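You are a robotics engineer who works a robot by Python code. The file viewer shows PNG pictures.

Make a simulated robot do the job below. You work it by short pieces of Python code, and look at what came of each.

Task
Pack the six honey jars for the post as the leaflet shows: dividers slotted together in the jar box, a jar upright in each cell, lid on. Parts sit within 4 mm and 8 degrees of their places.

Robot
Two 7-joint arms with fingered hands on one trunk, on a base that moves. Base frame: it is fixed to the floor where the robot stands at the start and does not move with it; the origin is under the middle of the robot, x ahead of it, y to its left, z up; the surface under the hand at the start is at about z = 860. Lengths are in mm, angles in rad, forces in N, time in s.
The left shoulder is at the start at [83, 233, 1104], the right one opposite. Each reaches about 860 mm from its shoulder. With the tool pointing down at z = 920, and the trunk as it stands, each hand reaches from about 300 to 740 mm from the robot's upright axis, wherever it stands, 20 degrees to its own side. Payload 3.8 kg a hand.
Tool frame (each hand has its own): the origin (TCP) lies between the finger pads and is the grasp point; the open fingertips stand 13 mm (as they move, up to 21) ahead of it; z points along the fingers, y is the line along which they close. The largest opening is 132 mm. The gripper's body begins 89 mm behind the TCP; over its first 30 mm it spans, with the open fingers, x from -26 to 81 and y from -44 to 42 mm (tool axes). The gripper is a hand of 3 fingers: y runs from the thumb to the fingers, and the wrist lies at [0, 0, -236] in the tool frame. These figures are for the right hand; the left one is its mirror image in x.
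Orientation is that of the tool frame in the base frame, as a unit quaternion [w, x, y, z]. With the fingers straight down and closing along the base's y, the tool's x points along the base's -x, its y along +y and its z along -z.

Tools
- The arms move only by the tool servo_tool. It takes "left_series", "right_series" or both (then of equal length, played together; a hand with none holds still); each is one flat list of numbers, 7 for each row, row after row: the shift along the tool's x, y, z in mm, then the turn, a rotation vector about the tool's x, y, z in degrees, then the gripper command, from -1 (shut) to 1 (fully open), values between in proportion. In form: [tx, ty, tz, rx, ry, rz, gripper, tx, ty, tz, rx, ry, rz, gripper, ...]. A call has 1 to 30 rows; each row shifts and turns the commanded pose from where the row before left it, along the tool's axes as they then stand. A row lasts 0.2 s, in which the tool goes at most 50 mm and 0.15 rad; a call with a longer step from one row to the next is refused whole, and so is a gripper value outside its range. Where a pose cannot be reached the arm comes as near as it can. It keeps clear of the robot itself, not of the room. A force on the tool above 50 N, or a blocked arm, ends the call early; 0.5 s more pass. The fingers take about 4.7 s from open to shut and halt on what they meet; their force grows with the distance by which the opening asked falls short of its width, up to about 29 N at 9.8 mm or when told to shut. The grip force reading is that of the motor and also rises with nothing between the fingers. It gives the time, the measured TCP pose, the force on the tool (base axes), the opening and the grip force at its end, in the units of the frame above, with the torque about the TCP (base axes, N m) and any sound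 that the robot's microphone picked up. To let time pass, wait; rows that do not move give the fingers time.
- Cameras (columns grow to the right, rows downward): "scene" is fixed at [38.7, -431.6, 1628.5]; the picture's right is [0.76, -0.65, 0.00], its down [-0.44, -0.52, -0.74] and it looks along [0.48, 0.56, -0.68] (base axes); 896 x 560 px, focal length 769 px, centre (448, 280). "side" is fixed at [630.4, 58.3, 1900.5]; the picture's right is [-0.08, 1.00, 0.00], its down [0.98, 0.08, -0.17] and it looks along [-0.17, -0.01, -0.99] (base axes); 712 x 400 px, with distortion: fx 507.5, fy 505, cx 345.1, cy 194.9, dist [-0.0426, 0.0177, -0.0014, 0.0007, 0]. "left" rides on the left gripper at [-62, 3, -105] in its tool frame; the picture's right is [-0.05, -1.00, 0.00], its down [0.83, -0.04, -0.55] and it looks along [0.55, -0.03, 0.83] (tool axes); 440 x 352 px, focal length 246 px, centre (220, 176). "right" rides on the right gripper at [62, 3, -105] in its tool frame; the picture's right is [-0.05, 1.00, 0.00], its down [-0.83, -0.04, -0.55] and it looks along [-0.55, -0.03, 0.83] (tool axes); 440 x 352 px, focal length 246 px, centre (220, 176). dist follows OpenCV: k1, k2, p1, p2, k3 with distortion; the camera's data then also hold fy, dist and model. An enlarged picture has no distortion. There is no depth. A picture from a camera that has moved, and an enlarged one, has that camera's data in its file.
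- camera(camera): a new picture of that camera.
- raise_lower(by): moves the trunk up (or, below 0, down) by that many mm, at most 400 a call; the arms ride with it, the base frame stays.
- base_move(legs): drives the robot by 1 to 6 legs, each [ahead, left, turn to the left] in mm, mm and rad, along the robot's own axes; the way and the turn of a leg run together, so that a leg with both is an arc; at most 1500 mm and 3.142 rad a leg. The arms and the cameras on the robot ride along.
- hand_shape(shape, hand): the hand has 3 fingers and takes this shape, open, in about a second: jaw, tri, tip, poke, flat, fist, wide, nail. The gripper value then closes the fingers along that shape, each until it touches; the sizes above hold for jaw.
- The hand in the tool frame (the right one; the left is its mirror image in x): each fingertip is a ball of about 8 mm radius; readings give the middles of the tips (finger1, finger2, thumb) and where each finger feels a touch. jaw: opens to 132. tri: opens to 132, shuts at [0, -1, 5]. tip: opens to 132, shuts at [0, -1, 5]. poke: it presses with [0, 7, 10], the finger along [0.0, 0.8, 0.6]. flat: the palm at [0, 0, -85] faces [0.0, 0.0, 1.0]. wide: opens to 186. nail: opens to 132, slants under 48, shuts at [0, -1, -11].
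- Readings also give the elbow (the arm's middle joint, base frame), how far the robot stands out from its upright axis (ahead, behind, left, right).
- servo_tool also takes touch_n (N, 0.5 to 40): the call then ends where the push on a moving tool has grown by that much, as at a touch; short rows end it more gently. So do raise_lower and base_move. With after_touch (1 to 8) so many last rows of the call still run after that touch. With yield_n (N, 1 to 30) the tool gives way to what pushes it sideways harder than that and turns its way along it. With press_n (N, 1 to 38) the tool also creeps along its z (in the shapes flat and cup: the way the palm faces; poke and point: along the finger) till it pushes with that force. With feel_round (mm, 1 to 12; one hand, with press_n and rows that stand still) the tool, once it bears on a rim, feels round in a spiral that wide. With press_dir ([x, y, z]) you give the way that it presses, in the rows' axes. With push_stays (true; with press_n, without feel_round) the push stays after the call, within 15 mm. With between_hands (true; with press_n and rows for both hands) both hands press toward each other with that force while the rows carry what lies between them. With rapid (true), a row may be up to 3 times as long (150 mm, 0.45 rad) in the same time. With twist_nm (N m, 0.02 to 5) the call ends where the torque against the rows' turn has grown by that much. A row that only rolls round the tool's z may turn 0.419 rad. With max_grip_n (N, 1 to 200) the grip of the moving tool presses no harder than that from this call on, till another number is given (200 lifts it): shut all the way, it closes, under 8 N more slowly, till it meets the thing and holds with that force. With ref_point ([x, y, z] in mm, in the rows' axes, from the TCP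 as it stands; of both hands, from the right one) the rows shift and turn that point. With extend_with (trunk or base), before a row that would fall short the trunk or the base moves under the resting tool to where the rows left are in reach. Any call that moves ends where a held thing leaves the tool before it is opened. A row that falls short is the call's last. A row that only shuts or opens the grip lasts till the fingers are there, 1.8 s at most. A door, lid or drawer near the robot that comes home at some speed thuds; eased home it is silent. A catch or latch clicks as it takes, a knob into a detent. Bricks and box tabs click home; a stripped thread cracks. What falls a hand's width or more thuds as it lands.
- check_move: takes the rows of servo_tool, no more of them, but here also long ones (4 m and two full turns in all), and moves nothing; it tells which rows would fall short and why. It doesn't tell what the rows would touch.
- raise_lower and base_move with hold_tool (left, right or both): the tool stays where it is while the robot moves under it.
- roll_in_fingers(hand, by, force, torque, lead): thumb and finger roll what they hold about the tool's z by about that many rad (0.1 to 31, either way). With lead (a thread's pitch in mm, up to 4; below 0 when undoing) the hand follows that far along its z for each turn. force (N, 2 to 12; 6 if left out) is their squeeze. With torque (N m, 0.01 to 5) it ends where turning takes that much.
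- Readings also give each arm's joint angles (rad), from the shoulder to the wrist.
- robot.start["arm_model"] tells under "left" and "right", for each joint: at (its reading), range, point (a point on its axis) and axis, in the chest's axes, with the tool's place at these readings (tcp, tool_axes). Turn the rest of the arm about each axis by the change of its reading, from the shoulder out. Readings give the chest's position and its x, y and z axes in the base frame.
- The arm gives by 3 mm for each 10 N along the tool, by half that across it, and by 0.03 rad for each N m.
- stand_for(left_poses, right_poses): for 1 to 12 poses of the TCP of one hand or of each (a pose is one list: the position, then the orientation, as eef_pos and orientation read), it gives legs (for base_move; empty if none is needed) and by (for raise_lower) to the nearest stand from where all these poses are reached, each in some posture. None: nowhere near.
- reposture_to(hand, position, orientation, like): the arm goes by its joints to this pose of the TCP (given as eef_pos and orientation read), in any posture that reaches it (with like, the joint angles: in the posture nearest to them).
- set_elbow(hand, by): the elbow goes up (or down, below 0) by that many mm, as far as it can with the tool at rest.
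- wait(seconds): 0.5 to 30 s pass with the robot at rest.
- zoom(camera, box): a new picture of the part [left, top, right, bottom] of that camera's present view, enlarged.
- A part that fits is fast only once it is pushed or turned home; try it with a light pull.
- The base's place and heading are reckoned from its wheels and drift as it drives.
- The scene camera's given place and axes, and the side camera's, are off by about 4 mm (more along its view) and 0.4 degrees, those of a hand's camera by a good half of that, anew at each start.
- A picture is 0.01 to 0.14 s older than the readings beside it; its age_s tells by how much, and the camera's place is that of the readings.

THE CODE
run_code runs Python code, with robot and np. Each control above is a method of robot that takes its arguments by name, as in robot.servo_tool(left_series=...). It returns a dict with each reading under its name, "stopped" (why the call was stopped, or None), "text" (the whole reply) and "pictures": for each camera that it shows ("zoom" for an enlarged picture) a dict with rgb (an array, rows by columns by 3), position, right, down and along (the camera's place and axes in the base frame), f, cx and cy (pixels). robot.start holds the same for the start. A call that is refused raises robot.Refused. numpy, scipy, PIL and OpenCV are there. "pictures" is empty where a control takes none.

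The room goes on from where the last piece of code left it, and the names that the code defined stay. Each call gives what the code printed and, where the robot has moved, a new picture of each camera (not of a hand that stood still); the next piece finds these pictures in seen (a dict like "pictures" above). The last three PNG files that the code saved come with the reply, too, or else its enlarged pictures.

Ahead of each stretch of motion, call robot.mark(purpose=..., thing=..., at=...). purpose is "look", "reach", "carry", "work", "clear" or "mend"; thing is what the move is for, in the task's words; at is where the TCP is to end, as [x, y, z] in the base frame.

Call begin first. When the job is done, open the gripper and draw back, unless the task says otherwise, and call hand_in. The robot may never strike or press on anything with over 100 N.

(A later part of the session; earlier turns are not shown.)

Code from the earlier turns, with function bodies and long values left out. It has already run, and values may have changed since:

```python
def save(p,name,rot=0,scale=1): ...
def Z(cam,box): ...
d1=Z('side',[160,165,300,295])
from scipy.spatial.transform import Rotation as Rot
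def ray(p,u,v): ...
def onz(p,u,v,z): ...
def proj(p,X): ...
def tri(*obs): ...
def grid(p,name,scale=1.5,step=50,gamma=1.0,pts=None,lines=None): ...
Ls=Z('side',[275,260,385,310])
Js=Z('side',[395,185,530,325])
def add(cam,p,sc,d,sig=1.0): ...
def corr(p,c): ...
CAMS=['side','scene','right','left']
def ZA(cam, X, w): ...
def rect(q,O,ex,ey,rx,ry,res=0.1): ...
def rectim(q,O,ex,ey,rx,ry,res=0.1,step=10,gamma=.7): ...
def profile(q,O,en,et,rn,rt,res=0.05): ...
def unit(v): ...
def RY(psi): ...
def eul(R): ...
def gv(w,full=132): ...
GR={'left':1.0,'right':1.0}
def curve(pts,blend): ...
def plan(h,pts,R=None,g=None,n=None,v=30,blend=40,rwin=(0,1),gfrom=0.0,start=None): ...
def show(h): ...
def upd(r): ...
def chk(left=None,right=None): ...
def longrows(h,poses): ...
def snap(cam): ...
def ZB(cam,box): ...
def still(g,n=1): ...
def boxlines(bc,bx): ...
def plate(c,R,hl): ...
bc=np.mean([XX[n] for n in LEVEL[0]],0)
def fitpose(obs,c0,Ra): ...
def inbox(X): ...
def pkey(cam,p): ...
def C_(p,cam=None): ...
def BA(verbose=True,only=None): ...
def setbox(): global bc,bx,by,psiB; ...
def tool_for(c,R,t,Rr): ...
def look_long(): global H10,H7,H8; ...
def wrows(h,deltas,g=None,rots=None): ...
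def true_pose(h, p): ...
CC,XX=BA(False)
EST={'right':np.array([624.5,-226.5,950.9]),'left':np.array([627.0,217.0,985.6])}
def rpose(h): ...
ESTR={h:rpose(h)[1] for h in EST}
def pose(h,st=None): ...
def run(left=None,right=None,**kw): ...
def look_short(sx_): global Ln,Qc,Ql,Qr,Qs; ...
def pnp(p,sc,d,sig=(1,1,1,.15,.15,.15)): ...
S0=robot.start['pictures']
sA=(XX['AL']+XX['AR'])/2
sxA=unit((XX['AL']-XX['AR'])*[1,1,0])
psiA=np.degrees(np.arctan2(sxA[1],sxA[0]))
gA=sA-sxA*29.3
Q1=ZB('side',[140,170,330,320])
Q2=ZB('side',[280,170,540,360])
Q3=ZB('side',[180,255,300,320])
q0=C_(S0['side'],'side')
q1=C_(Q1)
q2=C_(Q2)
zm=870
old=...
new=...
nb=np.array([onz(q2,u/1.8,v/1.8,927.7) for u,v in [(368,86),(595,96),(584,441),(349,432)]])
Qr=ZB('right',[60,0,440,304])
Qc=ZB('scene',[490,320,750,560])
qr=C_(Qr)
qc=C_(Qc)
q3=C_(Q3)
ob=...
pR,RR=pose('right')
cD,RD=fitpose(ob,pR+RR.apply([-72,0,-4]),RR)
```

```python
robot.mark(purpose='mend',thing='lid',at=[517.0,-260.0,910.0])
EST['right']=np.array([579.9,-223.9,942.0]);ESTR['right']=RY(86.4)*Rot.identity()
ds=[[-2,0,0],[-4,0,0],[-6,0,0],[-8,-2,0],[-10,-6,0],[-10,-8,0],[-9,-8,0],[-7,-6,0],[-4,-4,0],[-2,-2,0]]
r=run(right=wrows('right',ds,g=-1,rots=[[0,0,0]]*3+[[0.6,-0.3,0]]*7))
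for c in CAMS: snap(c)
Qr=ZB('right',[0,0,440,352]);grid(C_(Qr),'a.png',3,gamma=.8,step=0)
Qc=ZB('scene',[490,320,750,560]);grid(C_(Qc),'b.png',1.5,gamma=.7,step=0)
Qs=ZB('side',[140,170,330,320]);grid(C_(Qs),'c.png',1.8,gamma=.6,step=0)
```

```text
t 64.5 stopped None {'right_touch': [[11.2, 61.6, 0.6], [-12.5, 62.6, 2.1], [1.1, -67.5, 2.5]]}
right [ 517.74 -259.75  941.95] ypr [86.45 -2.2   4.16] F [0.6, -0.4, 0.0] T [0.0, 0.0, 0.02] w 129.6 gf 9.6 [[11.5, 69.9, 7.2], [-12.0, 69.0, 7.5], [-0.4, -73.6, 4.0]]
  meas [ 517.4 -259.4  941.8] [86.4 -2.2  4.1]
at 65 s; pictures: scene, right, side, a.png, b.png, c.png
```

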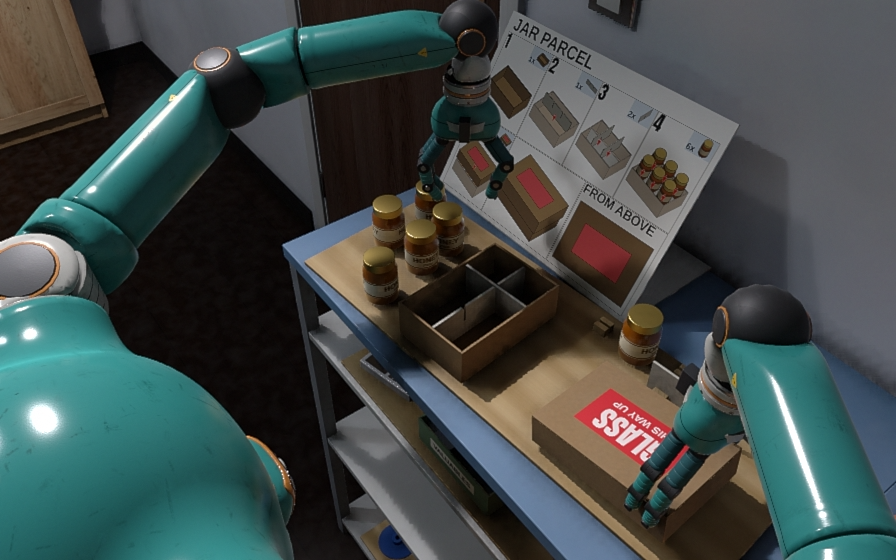

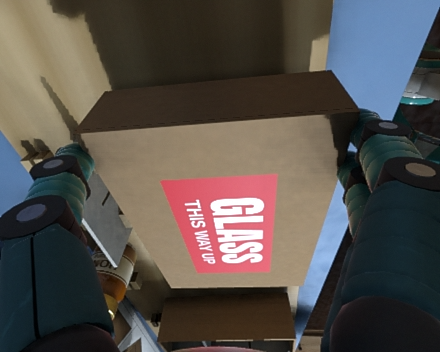

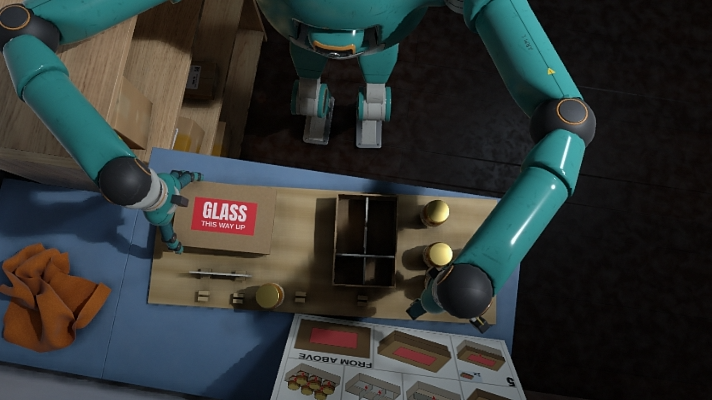

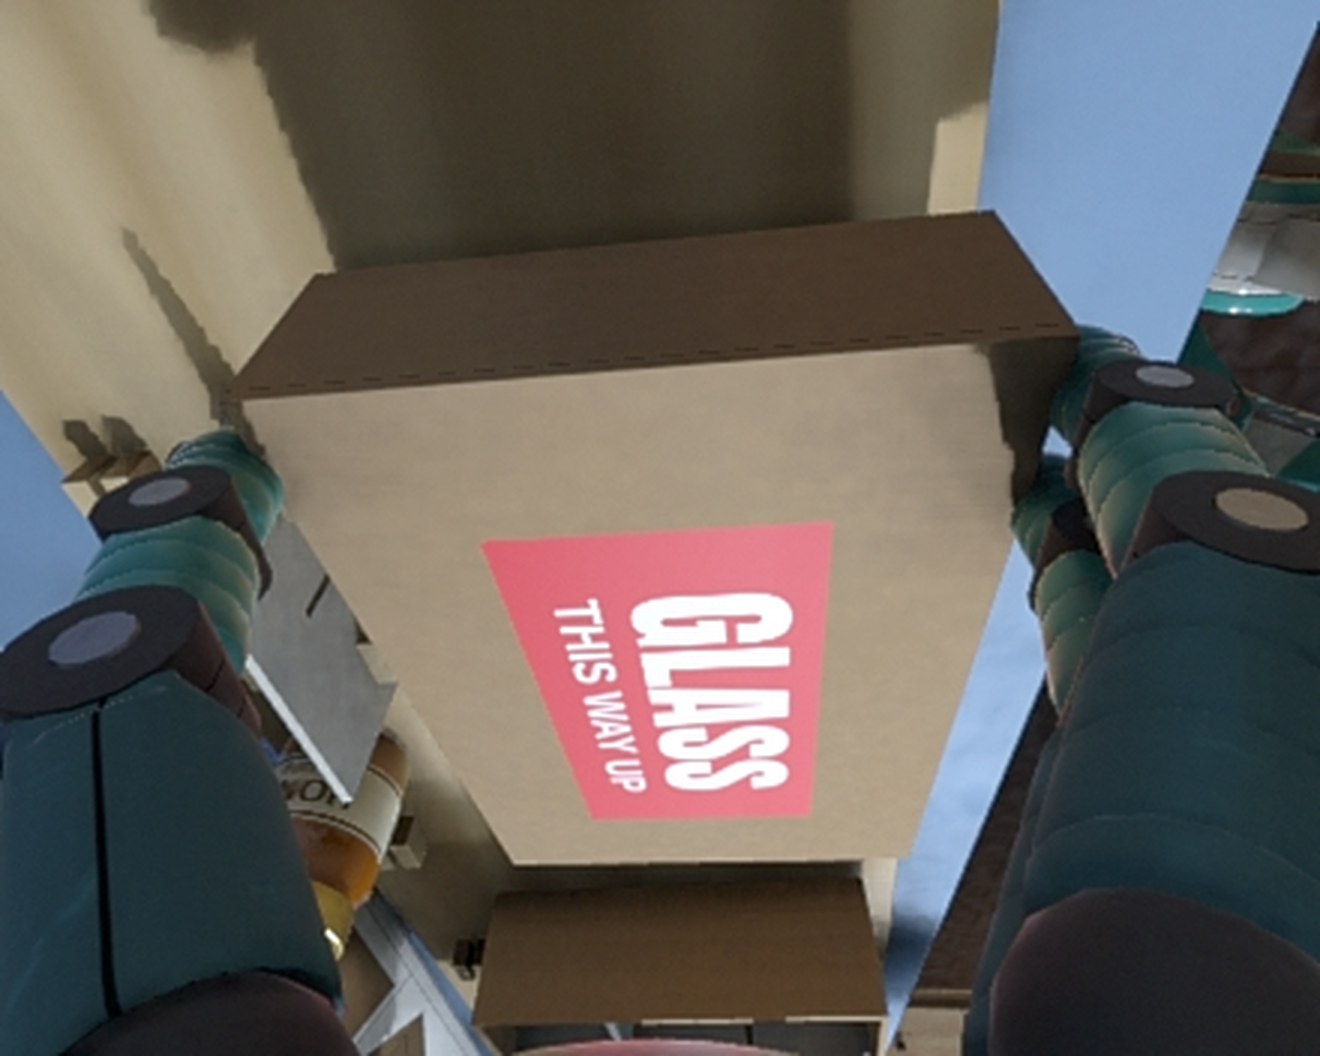

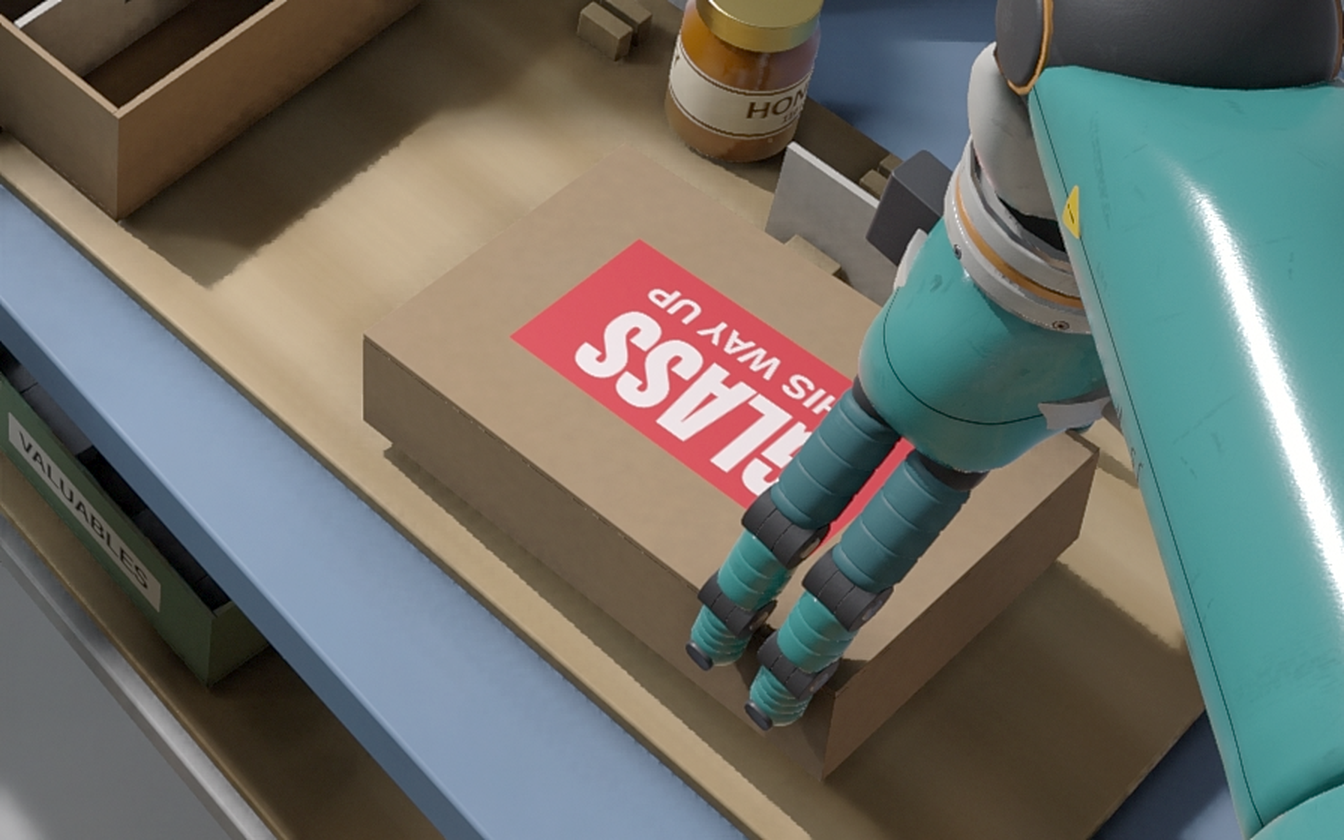

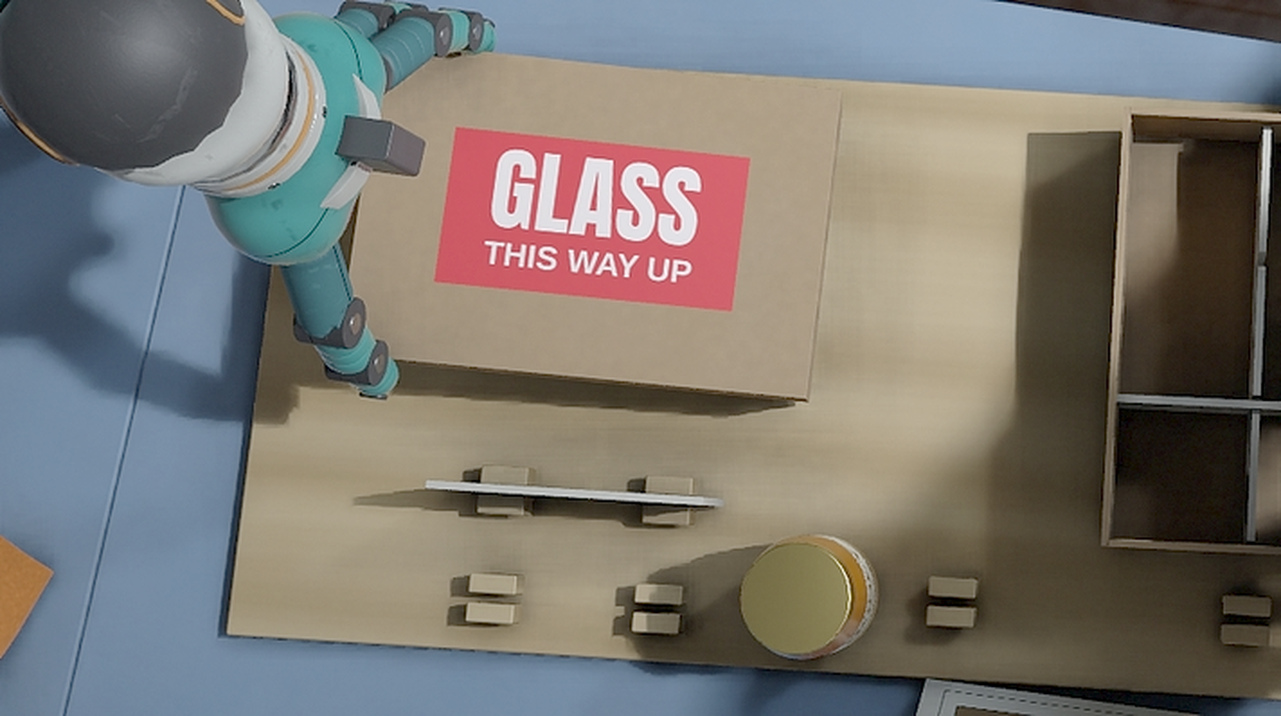

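```python
qr,qc,qs=C_(Qr),C_(Qc),C_(Qs)
ob=[(qr,3,(93.6,-64.3,0),(224,401)),(qr,3,(93.6,64.3,0),(1079,336)),(qr,3,(93.6,64.3,42),(993,210)),(qr,3,(93.6,-64.3,42),(316,275)),(qr,3,(-93.6,64.3,0),(911,857)),(qr,3,(-93.6,-64.3,0),(514,864)),
(qc,1.5,(-93.6,64.3,0),(364,333)),(qc,1.5,(-93.6,64.3,42),(363,420)),(qc,1.5,(93.6,64.3,42),(823,779)),(qc,1.5,(93.6,64.3,0),(836,695)),(qc,1.5,(93.6,-64.3,0),(1098,449)),
(qs,1.8,(-93.6,-64.3,0),(806,400)),(qs,1.8,(-93.6,64.3,0),(841,92))]
pR,RR=pose('right')
cD,RD=fitpose(ob,pR+RR.apply([-72,0,-4]),RR);print(cD,eul(RD),RR.inv().apply(cD-pR),np.degrees((RR.inv()*RD).as_rotvec()))
print(cD+RD.apply([[93.6,-64.3,42],[-93.6,-64.3,42],[93.6,64.3,42],[-93.6,64.3,42]]))
print('A',onz(qs,426/1.8,485/1.8,919),onz(qs,704/1.8,501/1.8,919))
dt=RR.inv().apply(cD-pR);dR=RR.inv()*RD
T,Rt=tool_for([519,-187,912.5],RY(90.5),dt,dR);print(T,eul(Rt))
```

```text
res [-0.8 -0.2  0.1 -0.8 -0.1 -0.1 -0.2  0.1 -0.3  0.   0.3 -0.3 -0.1 -0.1  0.2 -0.5 -0.9  0.3 -0.2 -0.5  0.5 -0.1  0.2 -0.4  0.2 -0.4]
[ 520.9 -185.7  931.6] [89.5  0.7 -6.6] [-73.2   1.9  15.8] [-2.5 10.9 -3.2]
[[ 583.9 -284.2  900. ]
 [ 585.6  -98.2  878.4]
 [ 455.3 -282.8  901.4]
 [ 457.   -96.9  879.8]]
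A [ 632.9 -244.4  919. ] [ 630.4 -130.8  919. ]
[ 517.1 -261.8  914.2] [87.6 -2.7 10.8]
at 65 s; pictures: none, as the robot has not moved
```

```python
dz=[4,4,3,3,3,3,3,2,2,1.5,1,1,1,1]
r=run(right=wrows('right',[[0,0,-d] for d in dz],rots=[[0,0,0.5]]*2+[[0,0,0]]*12),touch_n=4)
for c in CAMS: snap(c)
Qc=ZB('scene',[490,320,750,560]);grid(C_(Qc),'b.png',1.5,gamma=.7,step=0)
```

```text
t 68.0 stopped stopped in row 14 (right hand): the force on the tool changed by as much as was asked; the commanded pose now lies on the row's line, as far along as the tool got {'right_touch': [[10.4, 63.5, 1.5], [-11.7, 64.1, 1.7], [0.1, -65.9, 4.1]]}
  dead-reckoned [ 517.7 -259.8  909.5] measured [ 516.8 -259.1  911.6]
right [ 517.47 -259.56  911.59] ypr [87.41 -2.28  4.08] F [0.0, -0.7, 1.6] T [0.01, -0.09, 0.02] w 130.4 gf 10.5 [[11.1, 70.3, 6.0], [-12.2, 69.7, 5.5], [-0.5, -72.2, 4.8]]
  meas [ 516.8 -259.1  911.6] [87.4 -2.3  4.1]
at 68 s; pictures: scene, right, side, b.png
```

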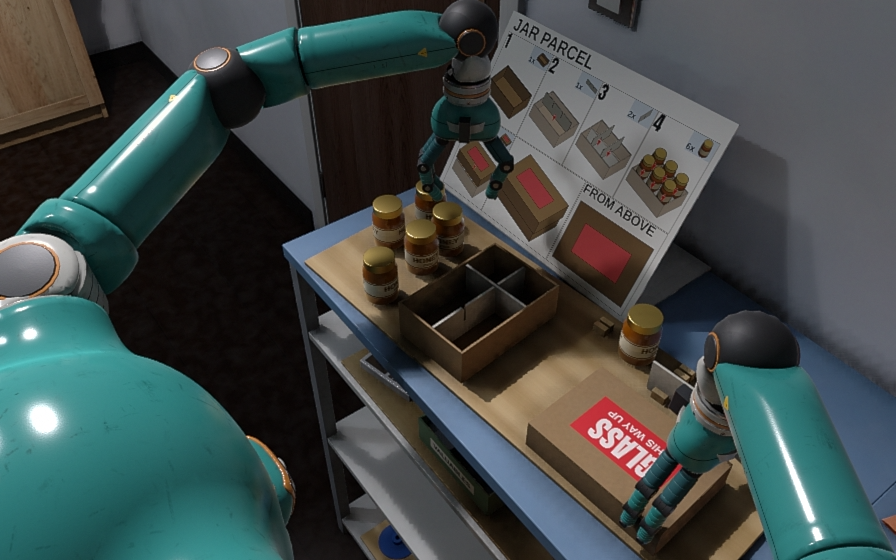

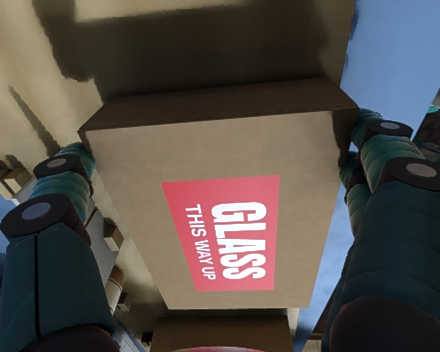

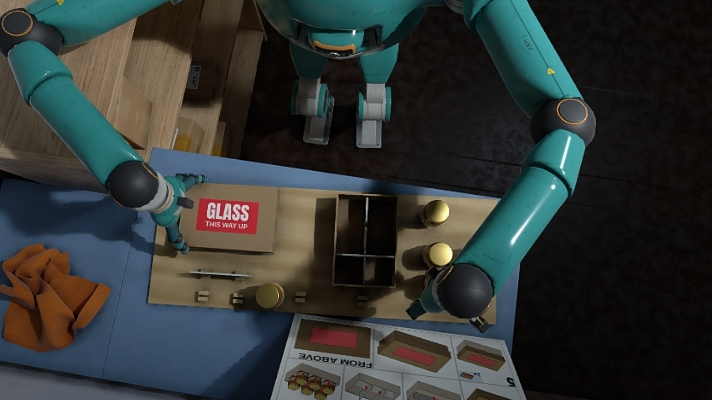

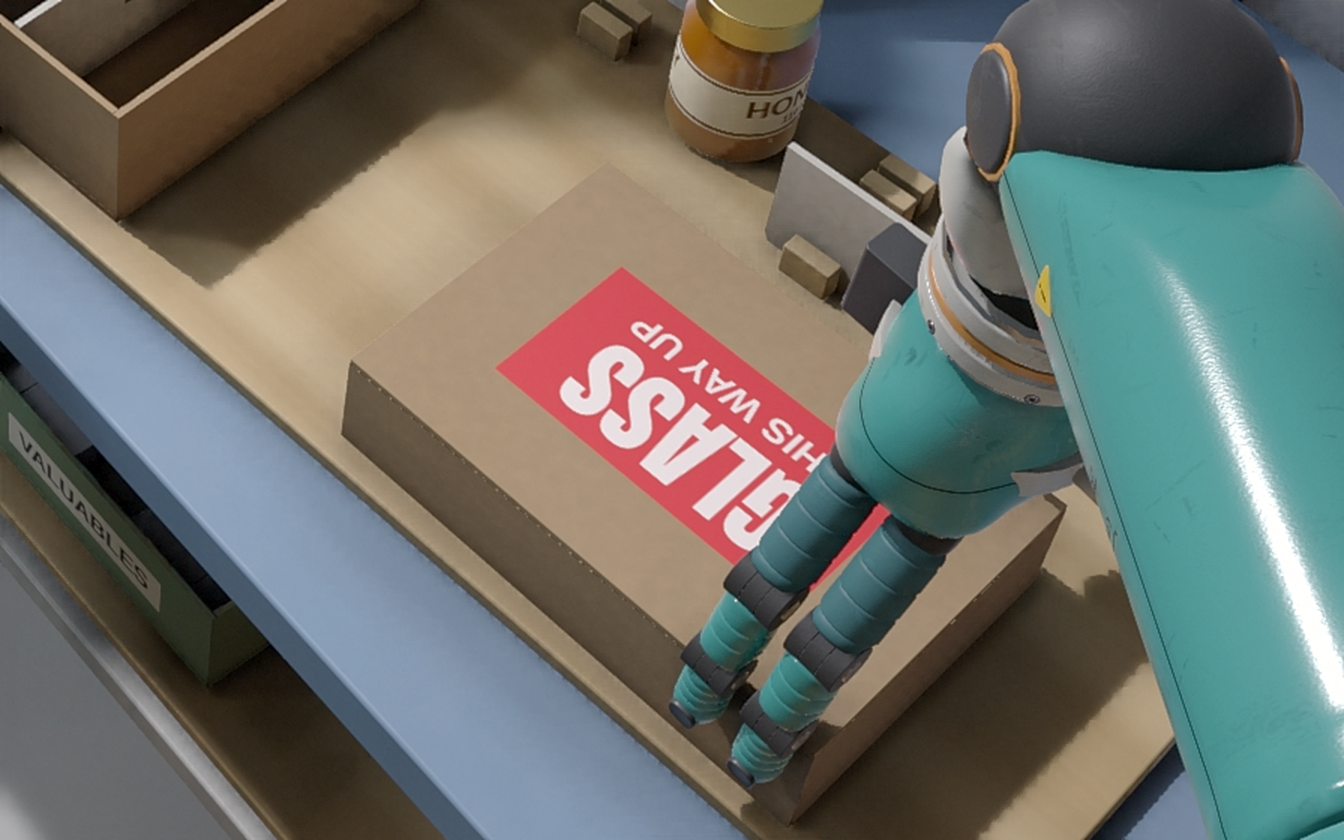

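```python
robot.mark(purpose='clear',thing='lid',at=[517.0,-260.0,945.0])
r=upd(robot.hand_shape(shape='wide',hand='right'));GR['right']=1.0
print({k:v for k,v in r.items() if k.startswith('right') or k in('stopped','time')})
WIDE=r['right_fingertips']
if 'right_touch' not in r:
    r=run(right=wrows('right',[[0,0,6],[2,-1,14],[8,-4,14],[10,-5,8]],rots=[[0,0,0]]+[[-1,1,0]]*3))
```

```text
{'stopped': None, 'time': 68.9, 'right_eef_pos': [516.9, -259.6, 911.2], 'right_orientation': [0.039, -0.69, 0.722, 0.014], 'right_force': [-0.6, 0.3, 0.2], 'right_torque': [0.02, 0.01, 0.02], 'right_grip_width': 185.9, 'right_gripper_force': 0.1, 'right_shape': 'wide', 'right_fingertips': [[11.6, 100.9, -10.9], [-12.2, 102.0, -11.5], [-0.1, -100.3, -13.8]], 'right_joint angles': [1.913, 1.4, -1.372, 1.808, -1.365, 1.428, 0.88], 'right_elbow': [286.7, -480.4, 1158.9]}
t 70.1 stopped None {}
right [ 537.52 -269.42  953.54] ypr [87.24  0.98  1.36] F [0.5, 1.3, -0.6] T [0.02, -0.03, -0.01] w 185.6 gf 0.0 [[12.1, 103.0, -12.5], [-11.7, 102.4, -12.8], [0.1, -102.2, -15.5]]
  meas [ 537.6 -269.1  953.4] [87.2  1.1  1.5]
at 70 s; pictures: scene, right, side
```

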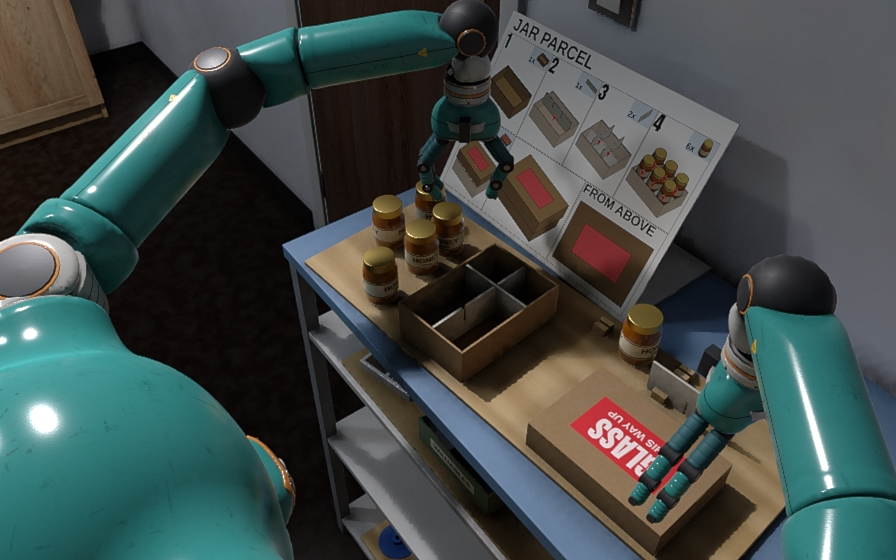

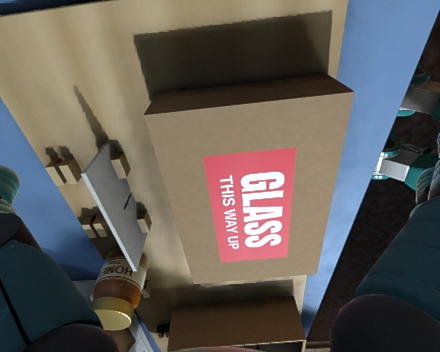

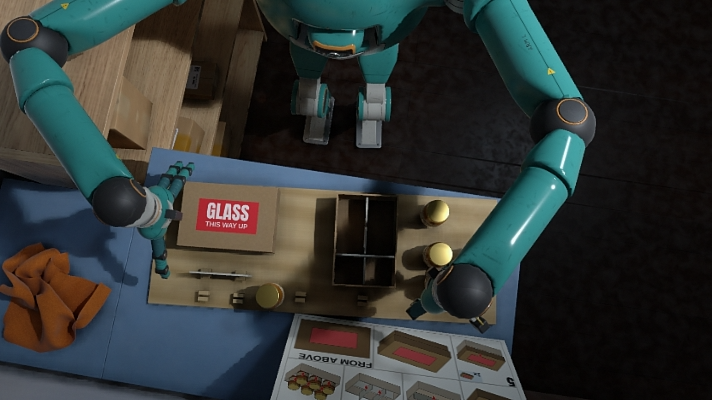

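```python
robot.mark(purpose='mend',thing='board under the parts',at=[592.0,-322.0,884.0])
r=upd(robot.hand_shape(shape='jaw',hand='right'));GR['right']=1.0
Rh=Rot.from_euler('y',7,degrees=True)*RY(89)
rows=plan('right',[[649,-314,955],[649,-314,893]],Rh,gv(116),v=30,blend=35)
chk(right=rows)
r=run(right=rows)
r=run(right=wrows('right',[[0,0,-4],[0,0,-3],[0,0,-2]]),touch_n=3)
for c in CAMS: snap(c)
Qs=ZB('side',[110,230,270,320]);grid(C_(Qs),'c.png',1.8,gamma=.6,step=0)
Qr=ZB('right',[0,0,440,352]);grid(C_(Qr),'a.png',2,gamma=.8,step=0)
```

```text
every row is in reach
right fingertips at the last pose, as now bent (base frame): [[573.0, -325.0, 898.0], [573.0, -301.0, 898.0], [724.0, -316.0, 880.0]]
t 73.1 stopped None {}
right [ 648.8  -314.21  892.81] ypr [88.91  6.81 -0.01] F [-0.3, 1.0, -0.1] T [0.04, -0.04, 0.02] w 113.9 gf 0.2 [[12.9, 66.2, 5.0], [-11.2, 66.0, 5.4], [-0.5, -67.1, 3.3]]
  meas [ 648.3 -314.7  892.4] [88.9  6.7 -0. ]
t 74.0 stopped None {}
right [ 648.94 -314.21  883.72] ypr [88.88  6.75 -0.01] F [-0.2, -0.3, -0.6] T [-0.02, 0.02, 0.03] w 113.9 gf 0.1 [[12.9, 66.2, 5.0], [-11.2, 66.0, 5.4], [-0.5, -67.1, 3.3]]
  meas [ 649.2 -314.2  883.5] [88.9  6.7 -0. ]
at 74 s; pictures: scene, right, side, c.png, a.png
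```

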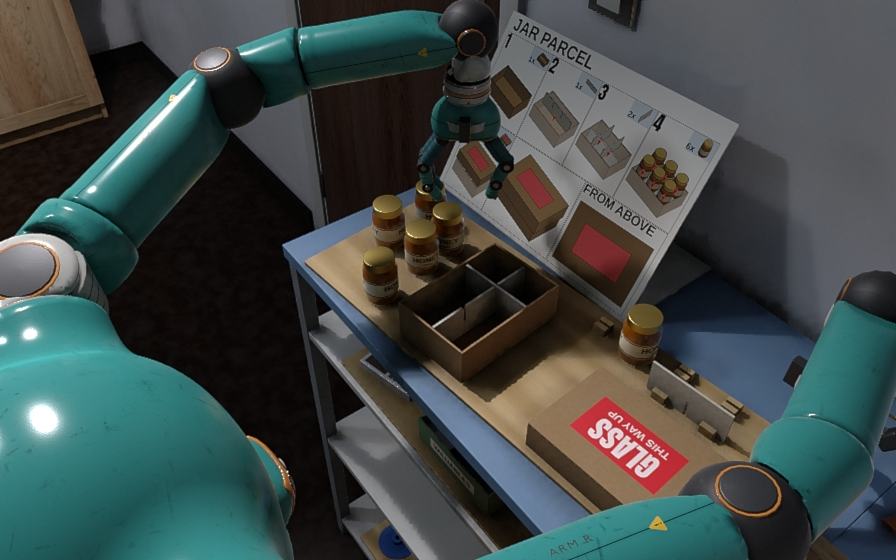

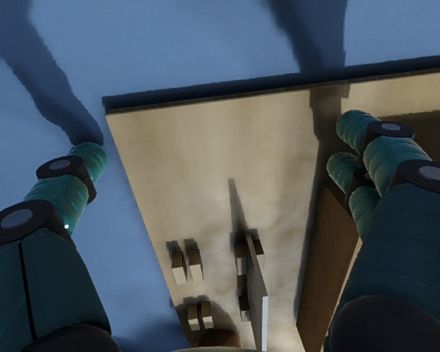

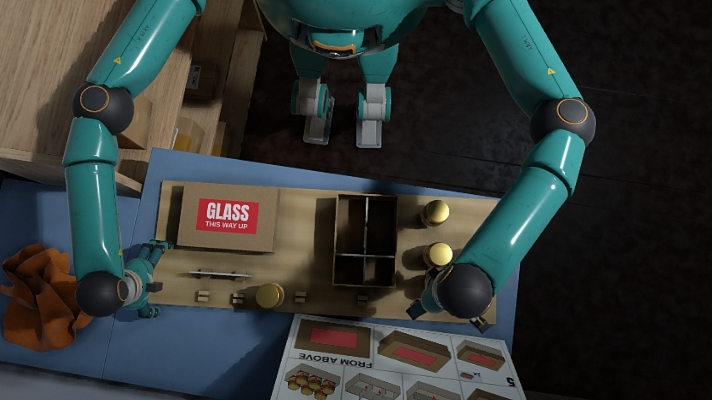

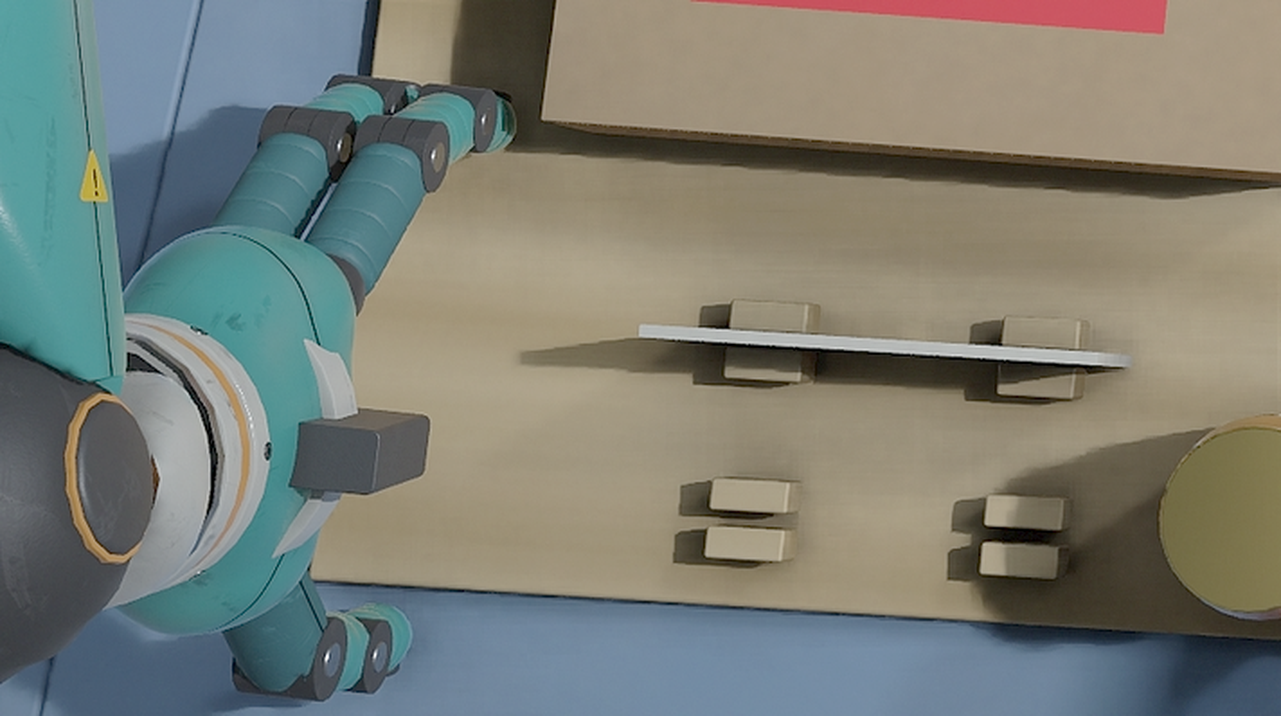

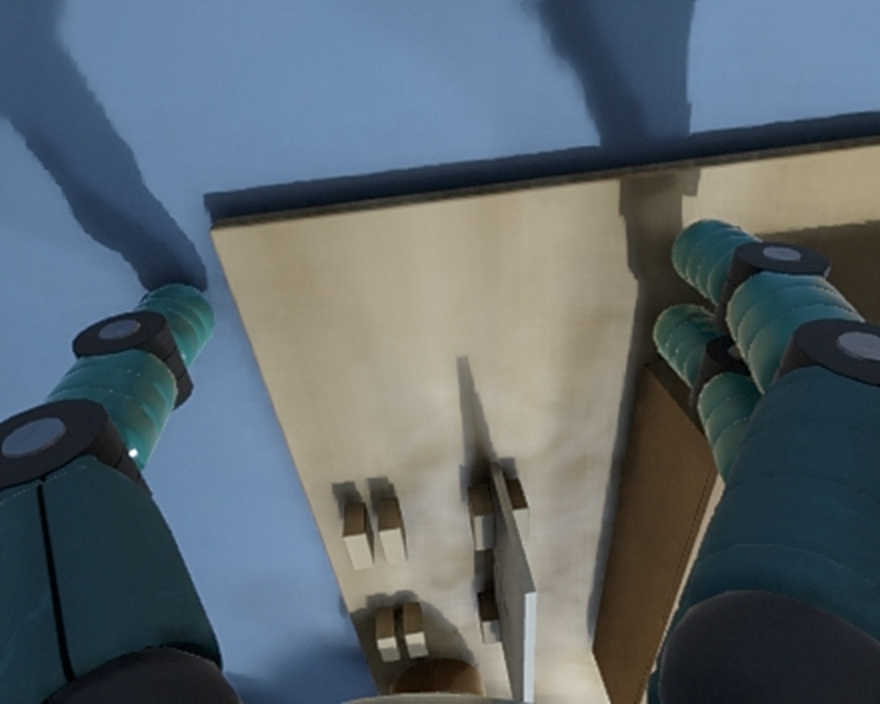

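```python
ds=[[-3,0,0],[-2,0,0],[-1.5,0,0],[-1.5,0,0],[-2,0,0],[-3,-.4,0]]+[[-4,-.6,0]]*11+[[-3,-.5,0],[-2,-.3,0],[-1,0,0]]
r=run(right=wrows('right',ds),touch_n=18)
for c in CAMS: snap(c)
Qs=ZB('side',[130,130,540,360]);grid(C_(Qs),'c.png',1.8,gamma=.6,step=0,lines=[list(old)+[old[0]]])
```

```text
t 78.3 stopped None {'right_touch': [None, None, [-3.3, -71.0, 12.0]]}
  dead-reckoned [ 585.9 -322.   883.7] measured [ 589.1 -321.2  886.5]
right [ 589.09 -321.24  886.53] ypr [89.18  5.67  0.2 ] F [7.4, 1.5, 3.0] T [0.03, -0.33, 0.06] w 114.7 gf 0.1 [[12.9, 66.2, 5.0], [-11.2, 66.0, 5.4], [-0.5, -67.1, 3.3]]
  meas [ 589.1 -321.2  886.5] [89.2  5.7  0.2]
at 79 s; pictures: scene, right, side, c.png
```

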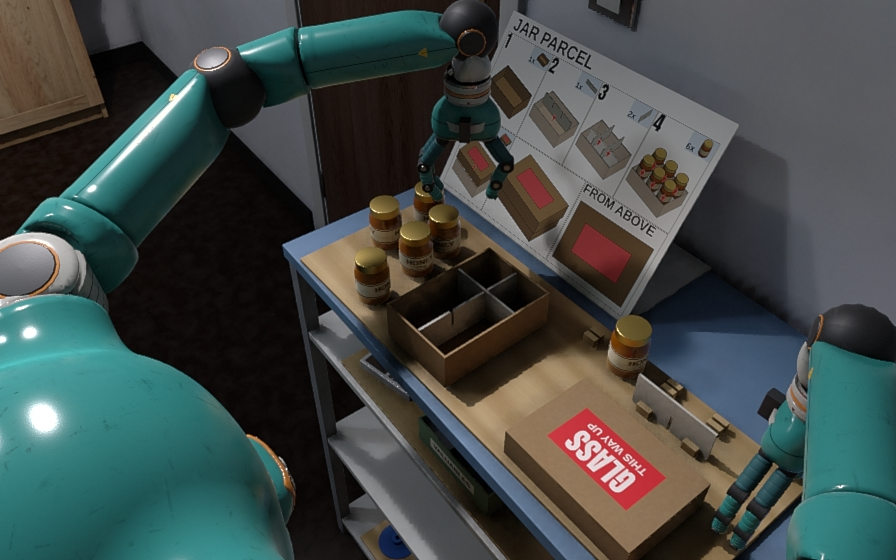

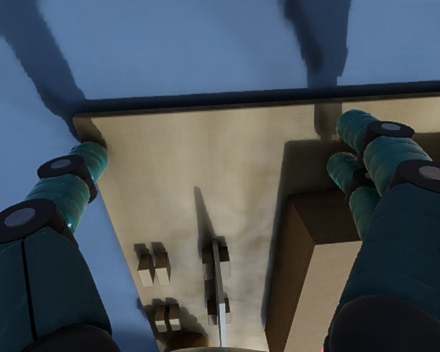

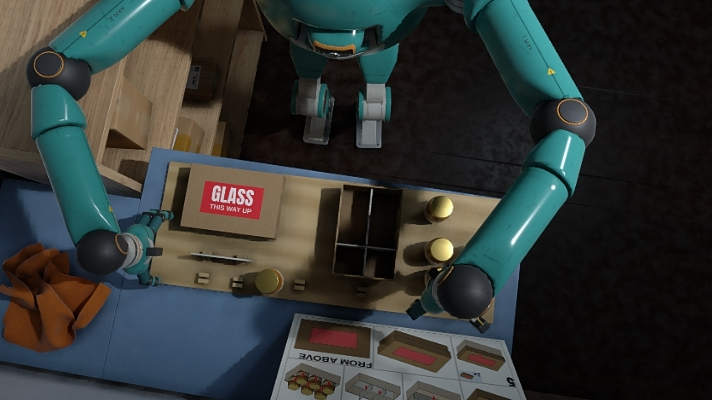

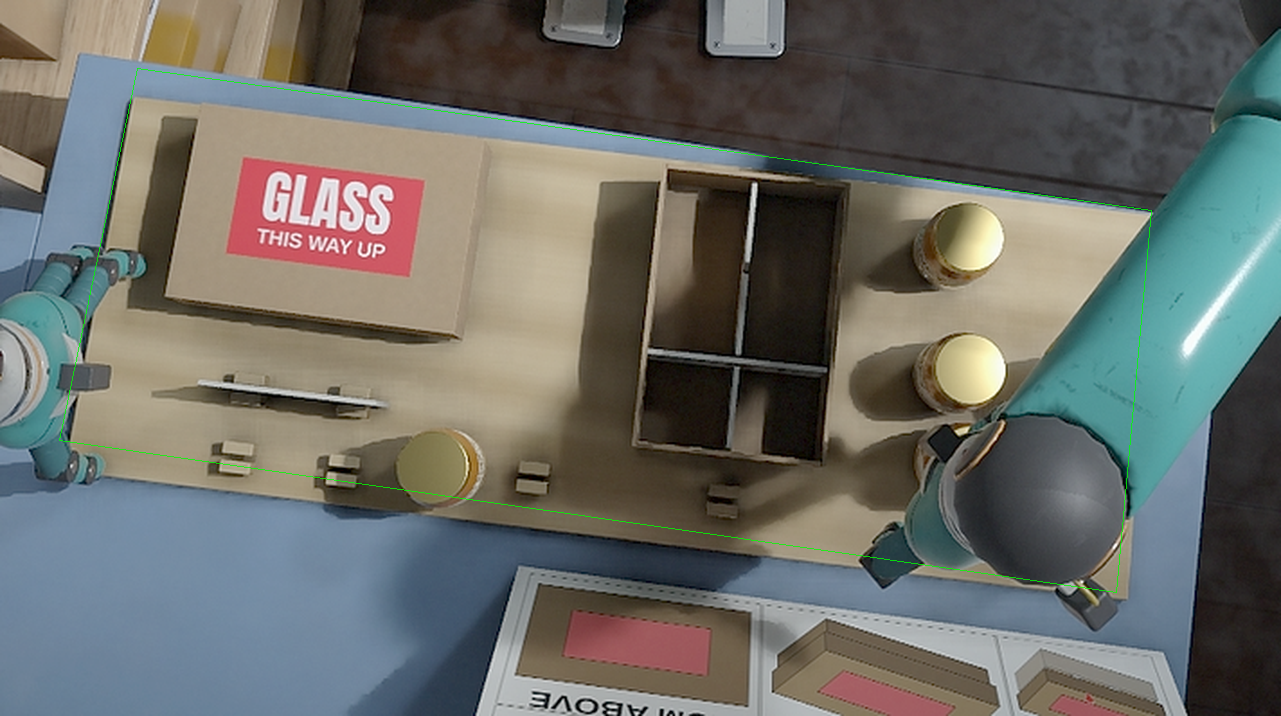

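```python
N1=ZB('side',[180,235,300,302]);grid(C_(N1),'a.png',1.8,gamma=.7,step=0)
N2=ZB('side',[322,178,422,286]);grid(C_(N2),'b.png',1.8,gamma=.55,step=0)
N3=ZB('scene',[375,240,565,390]);grid(C_(N3),'c.png',1.5,gamma=.6,step=0)
N4=ZB('scene',[595,310,760,465]);N5=ZB('left',[115,155,330,327])
```

```text
at 79 s; pictures: a.png, b.png, c.png
```

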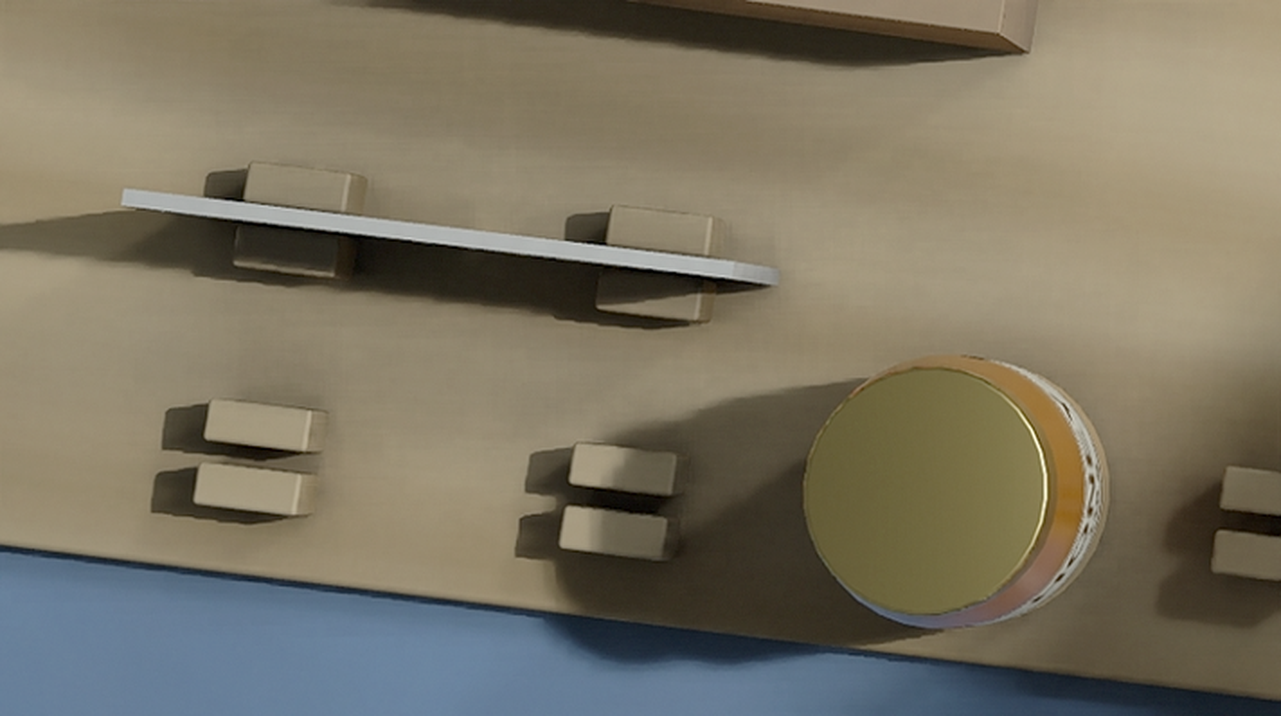

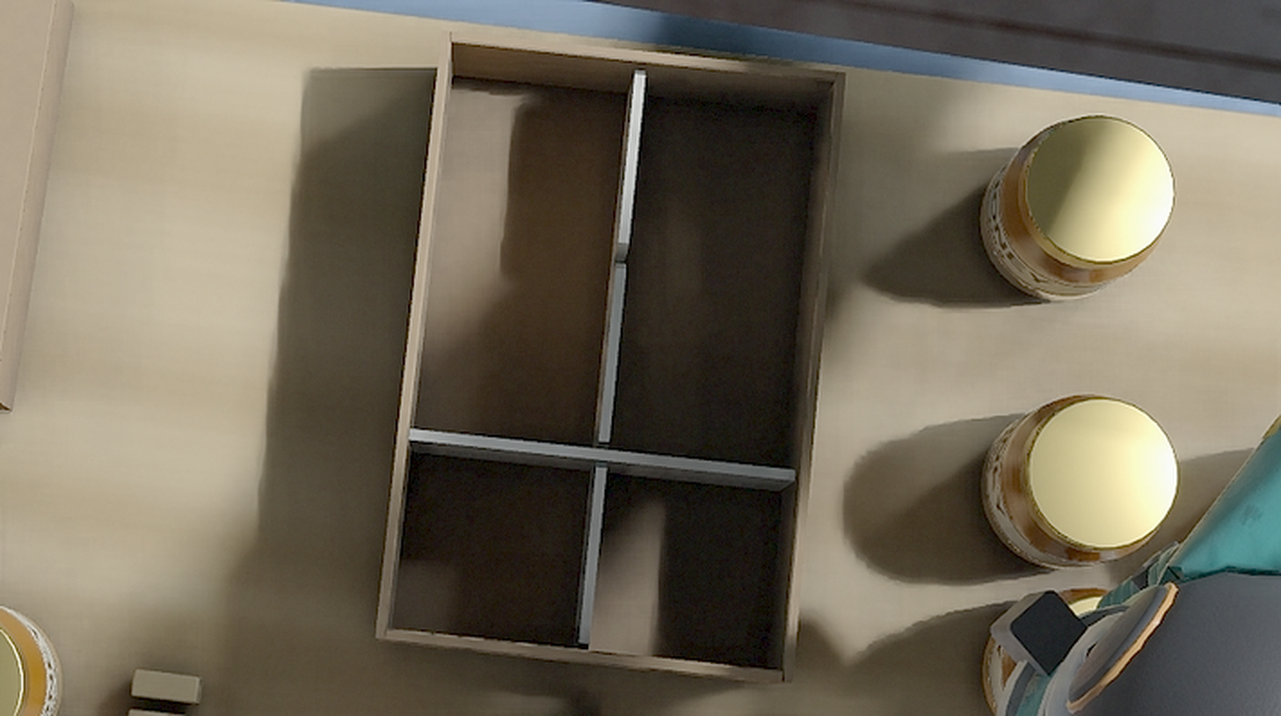

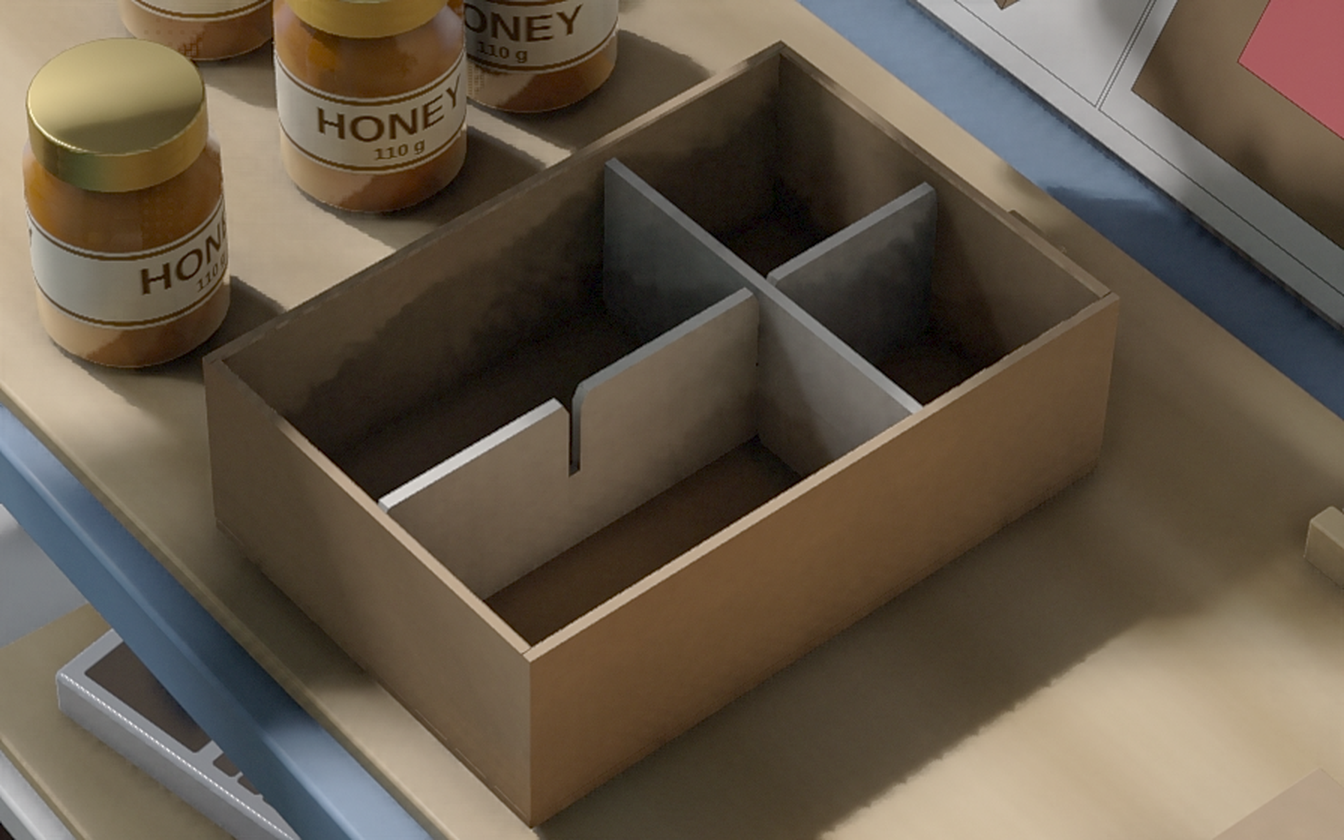

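```python
grid(C_(N4),'a.png',1.5,gamma=.7,step=0);grid(C_(N5),'b.png',3,gamma=.6,step=0)
```

```text
at 79 s; pictures: a.png, b.png
```

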